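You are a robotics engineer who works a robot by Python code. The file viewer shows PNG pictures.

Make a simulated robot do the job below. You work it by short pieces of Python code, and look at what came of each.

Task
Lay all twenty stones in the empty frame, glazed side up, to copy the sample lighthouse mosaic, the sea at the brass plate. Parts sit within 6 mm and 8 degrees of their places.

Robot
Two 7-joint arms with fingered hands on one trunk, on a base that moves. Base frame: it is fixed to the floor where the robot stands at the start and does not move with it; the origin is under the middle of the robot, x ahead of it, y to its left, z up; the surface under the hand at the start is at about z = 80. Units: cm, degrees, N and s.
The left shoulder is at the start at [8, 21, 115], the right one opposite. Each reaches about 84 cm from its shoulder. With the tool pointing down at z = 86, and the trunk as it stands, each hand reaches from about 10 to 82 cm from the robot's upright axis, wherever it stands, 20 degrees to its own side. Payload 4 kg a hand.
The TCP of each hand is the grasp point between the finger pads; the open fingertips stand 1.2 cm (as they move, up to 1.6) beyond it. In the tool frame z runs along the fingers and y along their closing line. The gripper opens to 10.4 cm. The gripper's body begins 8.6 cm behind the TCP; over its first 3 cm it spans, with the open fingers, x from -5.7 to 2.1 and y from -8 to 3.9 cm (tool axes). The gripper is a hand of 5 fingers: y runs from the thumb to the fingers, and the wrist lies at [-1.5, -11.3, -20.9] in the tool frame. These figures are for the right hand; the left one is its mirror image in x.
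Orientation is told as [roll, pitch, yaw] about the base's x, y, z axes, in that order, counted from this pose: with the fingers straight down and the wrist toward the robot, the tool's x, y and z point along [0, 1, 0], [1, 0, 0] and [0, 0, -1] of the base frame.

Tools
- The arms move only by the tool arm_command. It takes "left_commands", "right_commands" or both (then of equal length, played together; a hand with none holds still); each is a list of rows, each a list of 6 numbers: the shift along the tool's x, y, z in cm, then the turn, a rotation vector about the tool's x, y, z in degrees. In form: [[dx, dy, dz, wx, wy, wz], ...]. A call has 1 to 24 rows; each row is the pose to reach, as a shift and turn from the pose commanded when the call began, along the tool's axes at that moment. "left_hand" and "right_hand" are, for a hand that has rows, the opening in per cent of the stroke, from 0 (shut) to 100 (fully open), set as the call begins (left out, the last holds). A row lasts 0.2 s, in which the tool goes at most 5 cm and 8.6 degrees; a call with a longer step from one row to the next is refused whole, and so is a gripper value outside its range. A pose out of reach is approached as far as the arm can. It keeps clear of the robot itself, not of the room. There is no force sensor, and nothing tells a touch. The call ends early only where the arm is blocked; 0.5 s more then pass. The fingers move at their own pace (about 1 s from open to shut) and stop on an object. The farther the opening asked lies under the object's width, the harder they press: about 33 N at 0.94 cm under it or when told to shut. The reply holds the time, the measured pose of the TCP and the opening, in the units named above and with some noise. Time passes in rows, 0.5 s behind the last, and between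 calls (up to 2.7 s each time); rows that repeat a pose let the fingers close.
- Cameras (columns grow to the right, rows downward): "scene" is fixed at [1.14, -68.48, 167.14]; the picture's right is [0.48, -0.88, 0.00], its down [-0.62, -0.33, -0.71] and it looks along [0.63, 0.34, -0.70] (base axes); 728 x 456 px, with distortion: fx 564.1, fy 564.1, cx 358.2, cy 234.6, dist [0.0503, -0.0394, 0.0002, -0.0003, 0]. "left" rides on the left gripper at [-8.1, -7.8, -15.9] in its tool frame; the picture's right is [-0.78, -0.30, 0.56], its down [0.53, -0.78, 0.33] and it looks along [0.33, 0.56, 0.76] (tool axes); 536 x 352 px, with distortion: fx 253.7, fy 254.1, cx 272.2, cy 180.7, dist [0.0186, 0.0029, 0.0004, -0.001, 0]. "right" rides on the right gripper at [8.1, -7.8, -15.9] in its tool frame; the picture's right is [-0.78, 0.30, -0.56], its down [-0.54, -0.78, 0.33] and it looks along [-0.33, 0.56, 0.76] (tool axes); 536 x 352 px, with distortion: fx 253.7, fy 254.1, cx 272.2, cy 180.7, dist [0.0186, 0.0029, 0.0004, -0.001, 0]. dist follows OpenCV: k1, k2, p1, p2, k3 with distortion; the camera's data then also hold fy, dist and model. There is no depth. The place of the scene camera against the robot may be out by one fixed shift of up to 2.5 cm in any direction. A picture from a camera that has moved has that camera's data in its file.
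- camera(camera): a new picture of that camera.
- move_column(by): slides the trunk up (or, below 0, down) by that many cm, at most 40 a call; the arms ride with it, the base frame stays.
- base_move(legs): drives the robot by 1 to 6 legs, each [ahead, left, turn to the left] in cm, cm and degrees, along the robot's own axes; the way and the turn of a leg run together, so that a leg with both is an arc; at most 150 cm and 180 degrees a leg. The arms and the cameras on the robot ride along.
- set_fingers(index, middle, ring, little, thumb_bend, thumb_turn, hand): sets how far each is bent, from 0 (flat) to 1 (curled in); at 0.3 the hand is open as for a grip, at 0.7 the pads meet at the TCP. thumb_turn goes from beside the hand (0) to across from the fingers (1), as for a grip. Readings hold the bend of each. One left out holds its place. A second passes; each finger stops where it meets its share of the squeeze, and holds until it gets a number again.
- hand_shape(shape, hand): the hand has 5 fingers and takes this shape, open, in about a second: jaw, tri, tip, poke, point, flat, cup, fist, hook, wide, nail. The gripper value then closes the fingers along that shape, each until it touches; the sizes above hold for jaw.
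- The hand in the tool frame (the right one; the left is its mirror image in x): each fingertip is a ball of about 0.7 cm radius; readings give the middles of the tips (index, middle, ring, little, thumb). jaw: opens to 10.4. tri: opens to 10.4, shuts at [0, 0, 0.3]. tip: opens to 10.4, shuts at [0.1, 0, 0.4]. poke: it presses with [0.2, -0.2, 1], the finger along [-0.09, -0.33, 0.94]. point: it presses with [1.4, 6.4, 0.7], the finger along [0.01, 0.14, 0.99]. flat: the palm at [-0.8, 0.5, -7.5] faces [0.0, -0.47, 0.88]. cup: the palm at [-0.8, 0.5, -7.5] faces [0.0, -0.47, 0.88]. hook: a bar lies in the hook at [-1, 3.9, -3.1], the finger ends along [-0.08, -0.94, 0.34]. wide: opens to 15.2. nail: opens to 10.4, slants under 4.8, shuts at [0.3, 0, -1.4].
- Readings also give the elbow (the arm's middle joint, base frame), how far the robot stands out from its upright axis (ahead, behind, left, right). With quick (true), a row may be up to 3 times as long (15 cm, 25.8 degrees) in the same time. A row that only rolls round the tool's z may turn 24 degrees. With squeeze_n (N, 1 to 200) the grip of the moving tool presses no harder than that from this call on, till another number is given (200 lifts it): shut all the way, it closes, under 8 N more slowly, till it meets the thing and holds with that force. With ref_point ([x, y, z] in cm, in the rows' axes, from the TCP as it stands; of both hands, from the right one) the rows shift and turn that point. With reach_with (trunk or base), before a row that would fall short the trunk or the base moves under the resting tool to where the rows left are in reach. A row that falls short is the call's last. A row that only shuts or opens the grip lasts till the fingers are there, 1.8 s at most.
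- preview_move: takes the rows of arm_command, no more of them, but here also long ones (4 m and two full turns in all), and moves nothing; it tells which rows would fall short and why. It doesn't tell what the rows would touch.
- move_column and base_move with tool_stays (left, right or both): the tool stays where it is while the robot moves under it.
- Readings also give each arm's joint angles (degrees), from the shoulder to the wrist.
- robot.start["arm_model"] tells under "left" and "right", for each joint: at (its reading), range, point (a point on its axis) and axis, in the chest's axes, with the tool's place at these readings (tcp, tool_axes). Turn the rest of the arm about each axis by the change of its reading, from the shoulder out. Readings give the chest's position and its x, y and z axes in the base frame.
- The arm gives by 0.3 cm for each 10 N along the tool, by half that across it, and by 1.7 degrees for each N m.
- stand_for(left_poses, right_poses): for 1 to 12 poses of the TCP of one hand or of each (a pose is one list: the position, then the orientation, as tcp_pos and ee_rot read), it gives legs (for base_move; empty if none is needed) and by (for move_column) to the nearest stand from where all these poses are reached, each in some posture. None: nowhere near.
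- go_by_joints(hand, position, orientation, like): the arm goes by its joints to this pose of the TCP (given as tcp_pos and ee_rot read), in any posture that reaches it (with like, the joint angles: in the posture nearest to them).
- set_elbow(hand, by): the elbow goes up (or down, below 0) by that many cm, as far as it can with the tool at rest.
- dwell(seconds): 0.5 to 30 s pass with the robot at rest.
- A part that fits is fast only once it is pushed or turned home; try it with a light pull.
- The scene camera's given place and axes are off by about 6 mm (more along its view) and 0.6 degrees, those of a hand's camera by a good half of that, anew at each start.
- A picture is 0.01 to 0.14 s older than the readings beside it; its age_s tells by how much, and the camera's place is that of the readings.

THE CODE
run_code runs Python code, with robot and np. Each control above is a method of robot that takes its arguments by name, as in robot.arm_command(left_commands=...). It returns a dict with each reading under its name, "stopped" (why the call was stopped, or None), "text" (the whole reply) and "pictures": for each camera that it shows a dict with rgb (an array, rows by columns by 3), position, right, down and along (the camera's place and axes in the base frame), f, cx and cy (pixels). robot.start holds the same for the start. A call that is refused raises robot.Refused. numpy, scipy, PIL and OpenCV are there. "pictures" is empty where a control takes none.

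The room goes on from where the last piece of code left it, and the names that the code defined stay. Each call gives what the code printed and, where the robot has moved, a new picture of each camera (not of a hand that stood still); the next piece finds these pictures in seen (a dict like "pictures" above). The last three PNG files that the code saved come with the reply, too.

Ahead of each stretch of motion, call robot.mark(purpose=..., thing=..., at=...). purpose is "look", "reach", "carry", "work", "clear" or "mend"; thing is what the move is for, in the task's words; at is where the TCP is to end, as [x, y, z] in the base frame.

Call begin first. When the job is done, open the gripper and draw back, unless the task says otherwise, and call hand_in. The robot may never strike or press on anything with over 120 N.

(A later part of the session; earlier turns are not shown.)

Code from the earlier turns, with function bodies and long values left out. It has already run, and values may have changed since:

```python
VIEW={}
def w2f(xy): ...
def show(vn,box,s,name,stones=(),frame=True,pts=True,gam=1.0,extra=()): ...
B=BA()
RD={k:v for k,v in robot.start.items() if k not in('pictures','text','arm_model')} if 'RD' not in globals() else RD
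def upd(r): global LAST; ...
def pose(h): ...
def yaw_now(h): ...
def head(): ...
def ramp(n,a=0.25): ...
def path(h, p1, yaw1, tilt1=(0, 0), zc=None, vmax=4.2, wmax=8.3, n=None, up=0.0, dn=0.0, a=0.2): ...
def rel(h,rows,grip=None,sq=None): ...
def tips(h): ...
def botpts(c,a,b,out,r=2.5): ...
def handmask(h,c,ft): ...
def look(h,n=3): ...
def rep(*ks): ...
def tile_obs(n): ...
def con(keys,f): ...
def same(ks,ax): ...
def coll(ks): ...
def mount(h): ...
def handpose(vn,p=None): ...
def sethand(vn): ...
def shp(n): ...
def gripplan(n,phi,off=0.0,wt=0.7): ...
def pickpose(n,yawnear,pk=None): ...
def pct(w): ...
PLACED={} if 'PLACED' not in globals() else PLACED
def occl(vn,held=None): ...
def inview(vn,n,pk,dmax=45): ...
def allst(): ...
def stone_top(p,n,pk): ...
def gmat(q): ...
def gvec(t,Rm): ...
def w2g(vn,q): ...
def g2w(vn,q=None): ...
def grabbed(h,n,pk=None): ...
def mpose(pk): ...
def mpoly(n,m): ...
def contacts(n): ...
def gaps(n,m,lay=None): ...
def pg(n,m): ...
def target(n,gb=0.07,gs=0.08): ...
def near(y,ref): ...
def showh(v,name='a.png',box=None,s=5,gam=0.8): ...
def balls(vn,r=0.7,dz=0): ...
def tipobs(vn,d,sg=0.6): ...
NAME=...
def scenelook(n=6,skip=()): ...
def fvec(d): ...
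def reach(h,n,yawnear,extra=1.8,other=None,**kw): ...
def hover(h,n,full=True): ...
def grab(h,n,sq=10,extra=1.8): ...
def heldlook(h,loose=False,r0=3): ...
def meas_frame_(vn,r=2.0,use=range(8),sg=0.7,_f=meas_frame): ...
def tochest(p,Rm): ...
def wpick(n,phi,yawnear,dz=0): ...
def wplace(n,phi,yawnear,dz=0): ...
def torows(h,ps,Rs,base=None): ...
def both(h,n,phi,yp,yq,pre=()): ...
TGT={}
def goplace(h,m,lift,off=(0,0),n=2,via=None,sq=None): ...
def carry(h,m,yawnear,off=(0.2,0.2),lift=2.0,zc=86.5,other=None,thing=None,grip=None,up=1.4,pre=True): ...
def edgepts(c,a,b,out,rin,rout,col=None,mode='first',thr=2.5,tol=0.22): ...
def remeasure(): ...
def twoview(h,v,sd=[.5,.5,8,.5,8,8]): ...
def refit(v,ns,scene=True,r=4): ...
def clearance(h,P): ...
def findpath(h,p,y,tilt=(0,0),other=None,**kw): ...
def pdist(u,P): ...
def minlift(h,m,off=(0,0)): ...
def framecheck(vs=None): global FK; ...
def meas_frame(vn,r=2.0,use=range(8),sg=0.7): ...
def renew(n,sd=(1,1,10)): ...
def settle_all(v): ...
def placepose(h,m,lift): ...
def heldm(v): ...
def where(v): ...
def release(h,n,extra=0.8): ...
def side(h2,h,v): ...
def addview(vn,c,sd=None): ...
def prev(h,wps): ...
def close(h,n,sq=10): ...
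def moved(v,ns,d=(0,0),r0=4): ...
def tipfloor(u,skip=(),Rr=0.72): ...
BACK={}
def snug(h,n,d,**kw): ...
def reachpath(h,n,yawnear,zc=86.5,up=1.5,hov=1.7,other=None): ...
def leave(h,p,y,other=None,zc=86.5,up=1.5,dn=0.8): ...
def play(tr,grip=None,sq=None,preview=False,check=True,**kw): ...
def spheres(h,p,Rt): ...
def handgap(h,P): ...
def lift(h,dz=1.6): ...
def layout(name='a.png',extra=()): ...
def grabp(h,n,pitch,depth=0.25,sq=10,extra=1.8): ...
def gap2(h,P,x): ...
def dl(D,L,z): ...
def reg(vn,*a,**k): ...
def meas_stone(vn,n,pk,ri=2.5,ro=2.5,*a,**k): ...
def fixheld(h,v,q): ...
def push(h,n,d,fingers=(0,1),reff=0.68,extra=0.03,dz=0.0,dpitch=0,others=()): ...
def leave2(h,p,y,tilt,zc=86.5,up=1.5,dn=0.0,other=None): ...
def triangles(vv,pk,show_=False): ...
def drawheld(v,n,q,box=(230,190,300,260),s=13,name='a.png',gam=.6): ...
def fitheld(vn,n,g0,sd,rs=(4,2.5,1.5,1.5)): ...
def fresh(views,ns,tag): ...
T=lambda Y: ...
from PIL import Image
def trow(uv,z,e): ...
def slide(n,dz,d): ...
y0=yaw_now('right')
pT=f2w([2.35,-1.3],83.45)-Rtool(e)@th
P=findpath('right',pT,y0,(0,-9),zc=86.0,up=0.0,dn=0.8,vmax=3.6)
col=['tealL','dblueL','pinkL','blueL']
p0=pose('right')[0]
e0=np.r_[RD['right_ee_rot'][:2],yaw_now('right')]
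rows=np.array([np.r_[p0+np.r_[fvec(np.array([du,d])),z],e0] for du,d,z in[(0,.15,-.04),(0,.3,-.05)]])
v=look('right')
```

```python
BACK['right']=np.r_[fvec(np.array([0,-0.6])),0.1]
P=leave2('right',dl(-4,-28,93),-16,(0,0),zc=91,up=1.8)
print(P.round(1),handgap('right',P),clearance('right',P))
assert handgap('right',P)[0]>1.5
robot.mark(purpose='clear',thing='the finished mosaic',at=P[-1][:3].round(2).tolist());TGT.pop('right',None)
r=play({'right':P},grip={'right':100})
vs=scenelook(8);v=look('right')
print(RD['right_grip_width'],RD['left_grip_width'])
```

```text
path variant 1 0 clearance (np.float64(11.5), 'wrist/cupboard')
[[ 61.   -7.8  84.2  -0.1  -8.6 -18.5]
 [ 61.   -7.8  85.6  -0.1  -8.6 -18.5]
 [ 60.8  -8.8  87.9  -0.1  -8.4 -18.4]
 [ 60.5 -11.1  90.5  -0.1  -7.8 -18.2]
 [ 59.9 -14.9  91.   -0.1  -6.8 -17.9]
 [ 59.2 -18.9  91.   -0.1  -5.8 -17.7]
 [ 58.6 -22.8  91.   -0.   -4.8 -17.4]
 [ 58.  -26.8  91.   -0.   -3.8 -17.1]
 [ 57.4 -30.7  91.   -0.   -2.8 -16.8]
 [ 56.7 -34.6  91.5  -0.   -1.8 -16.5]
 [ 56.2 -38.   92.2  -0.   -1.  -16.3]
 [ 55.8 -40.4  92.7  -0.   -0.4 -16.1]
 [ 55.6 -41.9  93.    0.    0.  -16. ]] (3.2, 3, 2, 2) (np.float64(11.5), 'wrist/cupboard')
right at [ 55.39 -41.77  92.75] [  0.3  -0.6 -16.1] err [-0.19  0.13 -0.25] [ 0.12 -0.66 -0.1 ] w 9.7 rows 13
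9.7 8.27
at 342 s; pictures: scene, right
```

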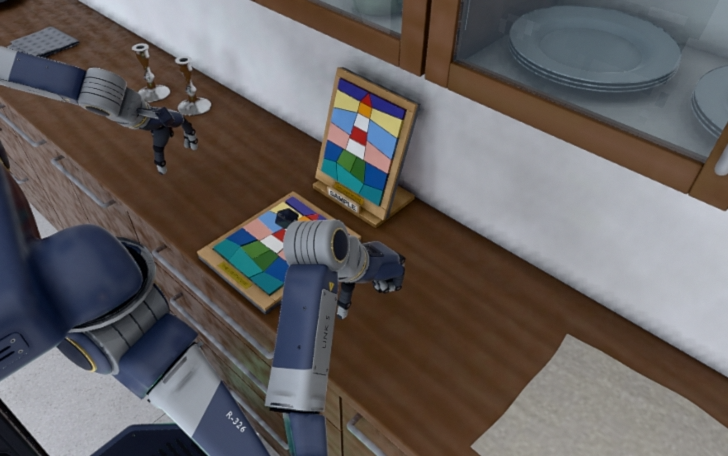

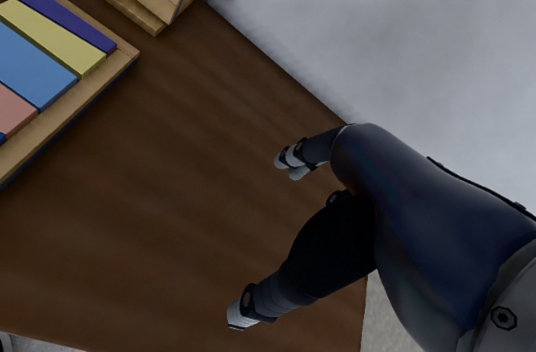

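```python
vl=look('left',5);reg(vl);reg(v)
Image.fromarray(VIEW[vl]['rgb'].astype(np.uint8)).resize((1072,704),Image.LANCZOS).save('/tmp/l.png')
print(vs,vl,v,[k for k in VIEW][-14:])
old=fresh([vs,vl,v,'R_198'],list(PLACED),'z')
show(vs,(185,180,375,320),6,'b.png',allst())
```

```text
L_201 stones [] res (0.047212091522410425, 25) v [ 0.02  0.05  0.01 -0.06  0.01  0.07]
R_200 stones ['blueR', 'indigoR', 'yellowR'] res (0.32684996152181617, 392) v [-0.01 -0.05  0.01  0.03 -0.01  0.01]
S_199 L_201 R_200 ['R_188', 'S_189', 'R_190', 'R_191', 'R_192', 'R_193', 'R_194', 'R_195', 'R_196', 'R_197', 'R_198', 'S_199', 'R_200', 'L_201']
(0.18063794766633823, 1271)
tealL    [0.17 0.08] dist 0.19 ang 0.0 views 2 was [0.06 0.1 ]
tealR    [ 0.22 -0.06] dist 0.23 ang 0.5 views 2 was [ 0.03 -0.07]
tealM    [ 0.08 -0.05] dist 0.09 ang -0.3 views 1 was [-0.03 -0.07]
dblueL   [ 0.03 -0.07] dist 0.08 ang 0.2 views 2 was [-0.07 -0.07]
greenR   [ 0.08 -0.14] dist 0.16 ang 2.0 views 1 was [ 0.15 -0.23]
dblueR   [ 0.07 -0.15] dist 0.16 ang 0.2 views 0 was [ 0.07 -0.15]
greenL   [ 0.19 -0.16] dist 0.25 ang 1.3 views 1 was [ 0.18 -0.16]
pinkL    [ 0.02 -0.19] dist 0.20 ang -0.0 views 2 was [-0.08 -0.2 ]
pinkR    [ 0.02 -0.29] dist 0.29 ang -0.0 views 0 was [ 0.02 -0.29]
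white2   [-0.02 -0.19] dist 0.19 ang 1.6 views 1 was [-0.15 -0.19]
blueL    [ 0.05 -0.38] dist 0.38 ang -0.4 views 1 was [-0.06 -0.34]
blueR    [ 0.13 -0.28] dist 0.31 ang 0.4 views 1 was [ 0.07 -0.28]
red      [-0.05 -0.3 ] dist 0.30 ang 1.6 views 0 was [-0.05 -0.3 ]
white1   [-0.04 -0.41] dist 0.41 ang 1.7 views 0 was [-0.04 -0.41]
indigoR  [0.07 0.13] dist 0.15 ang -0.1 views 1 was [0.01 0.08]
indigoL  [ 0.13 -0.02] dist 0.13 ang -1.4 views 1 was [0.01 0.01]
yellowL  [ 0.08 -0.27] dist 0.28 ang 0.6 views 1 was [-0.03 -0.29]
yellowR  [0.18 0.06] dist 0.19 ang -0.2 views 1 was [0.07 0.07]
roof     [0.27 0.09] dist 0.28 ang -2.7 views 1 was [0.11 0.2 ]
orange   [-0.09 -0.01] dist 0.10 ang 1.4 views 0 was [-0.12  0.06]
at 344 s; pictures: l.png, b.png
```

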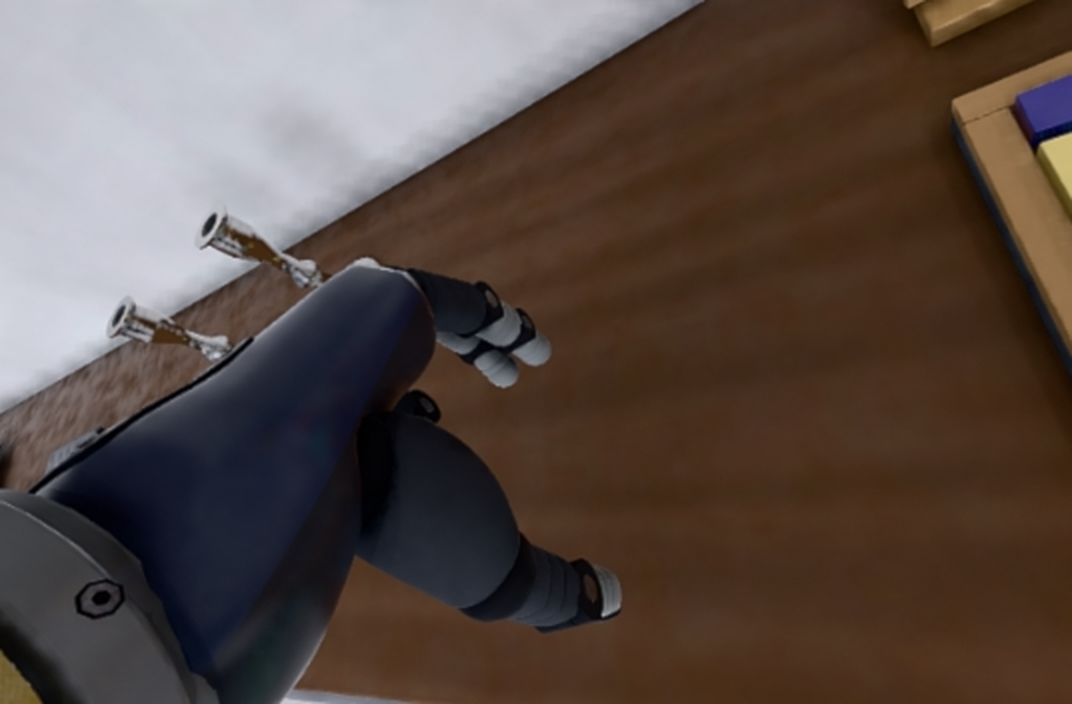

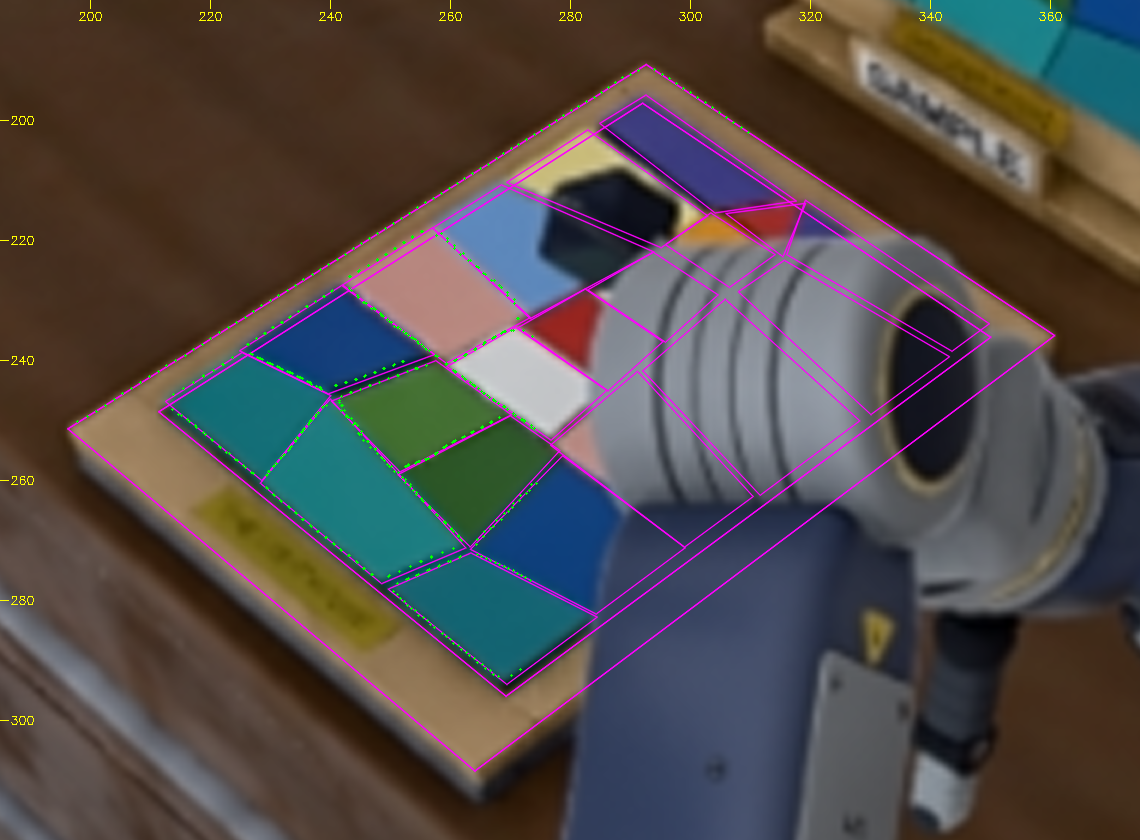

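```python
a=robot.start['pictures']['scene']['rgb'] if 'pictures' in robot.start else None
b=robot.camera(camera='scene')['pictures']['scene']['rgb']
Image.fromarray(np.vstack([a,b]).astype(np.uint8)).resize((1092,1368),Image.LANCZOS).save('/tmp/c.png')
```

```text
at 346 s; pictures: c.png
```

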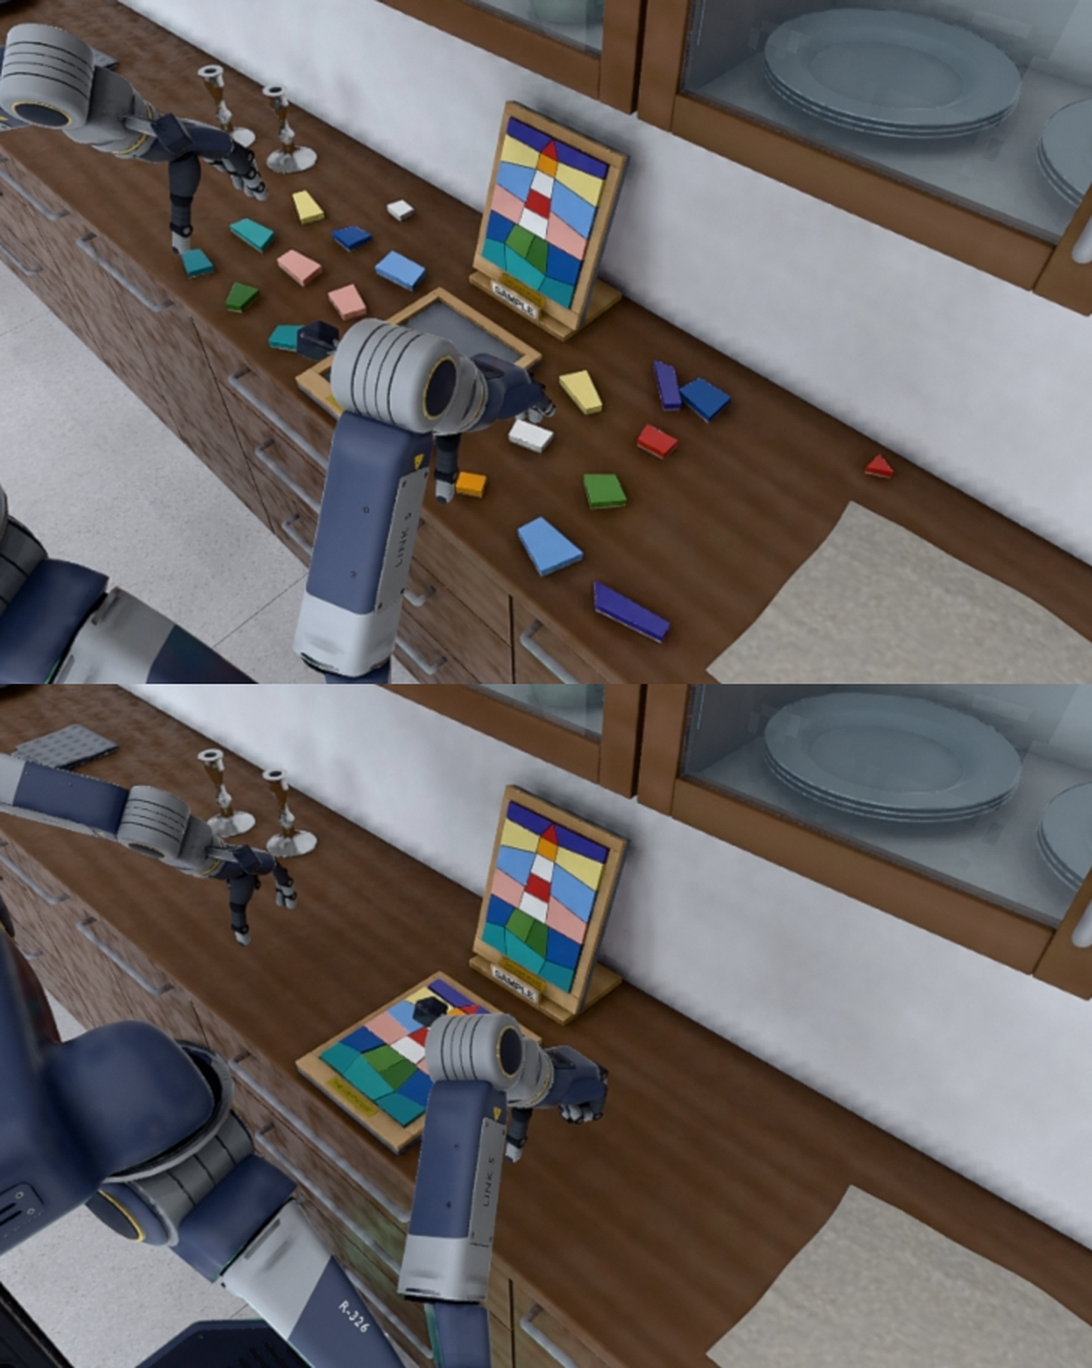

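Request:
hand_in()

```text
Handed in.
```

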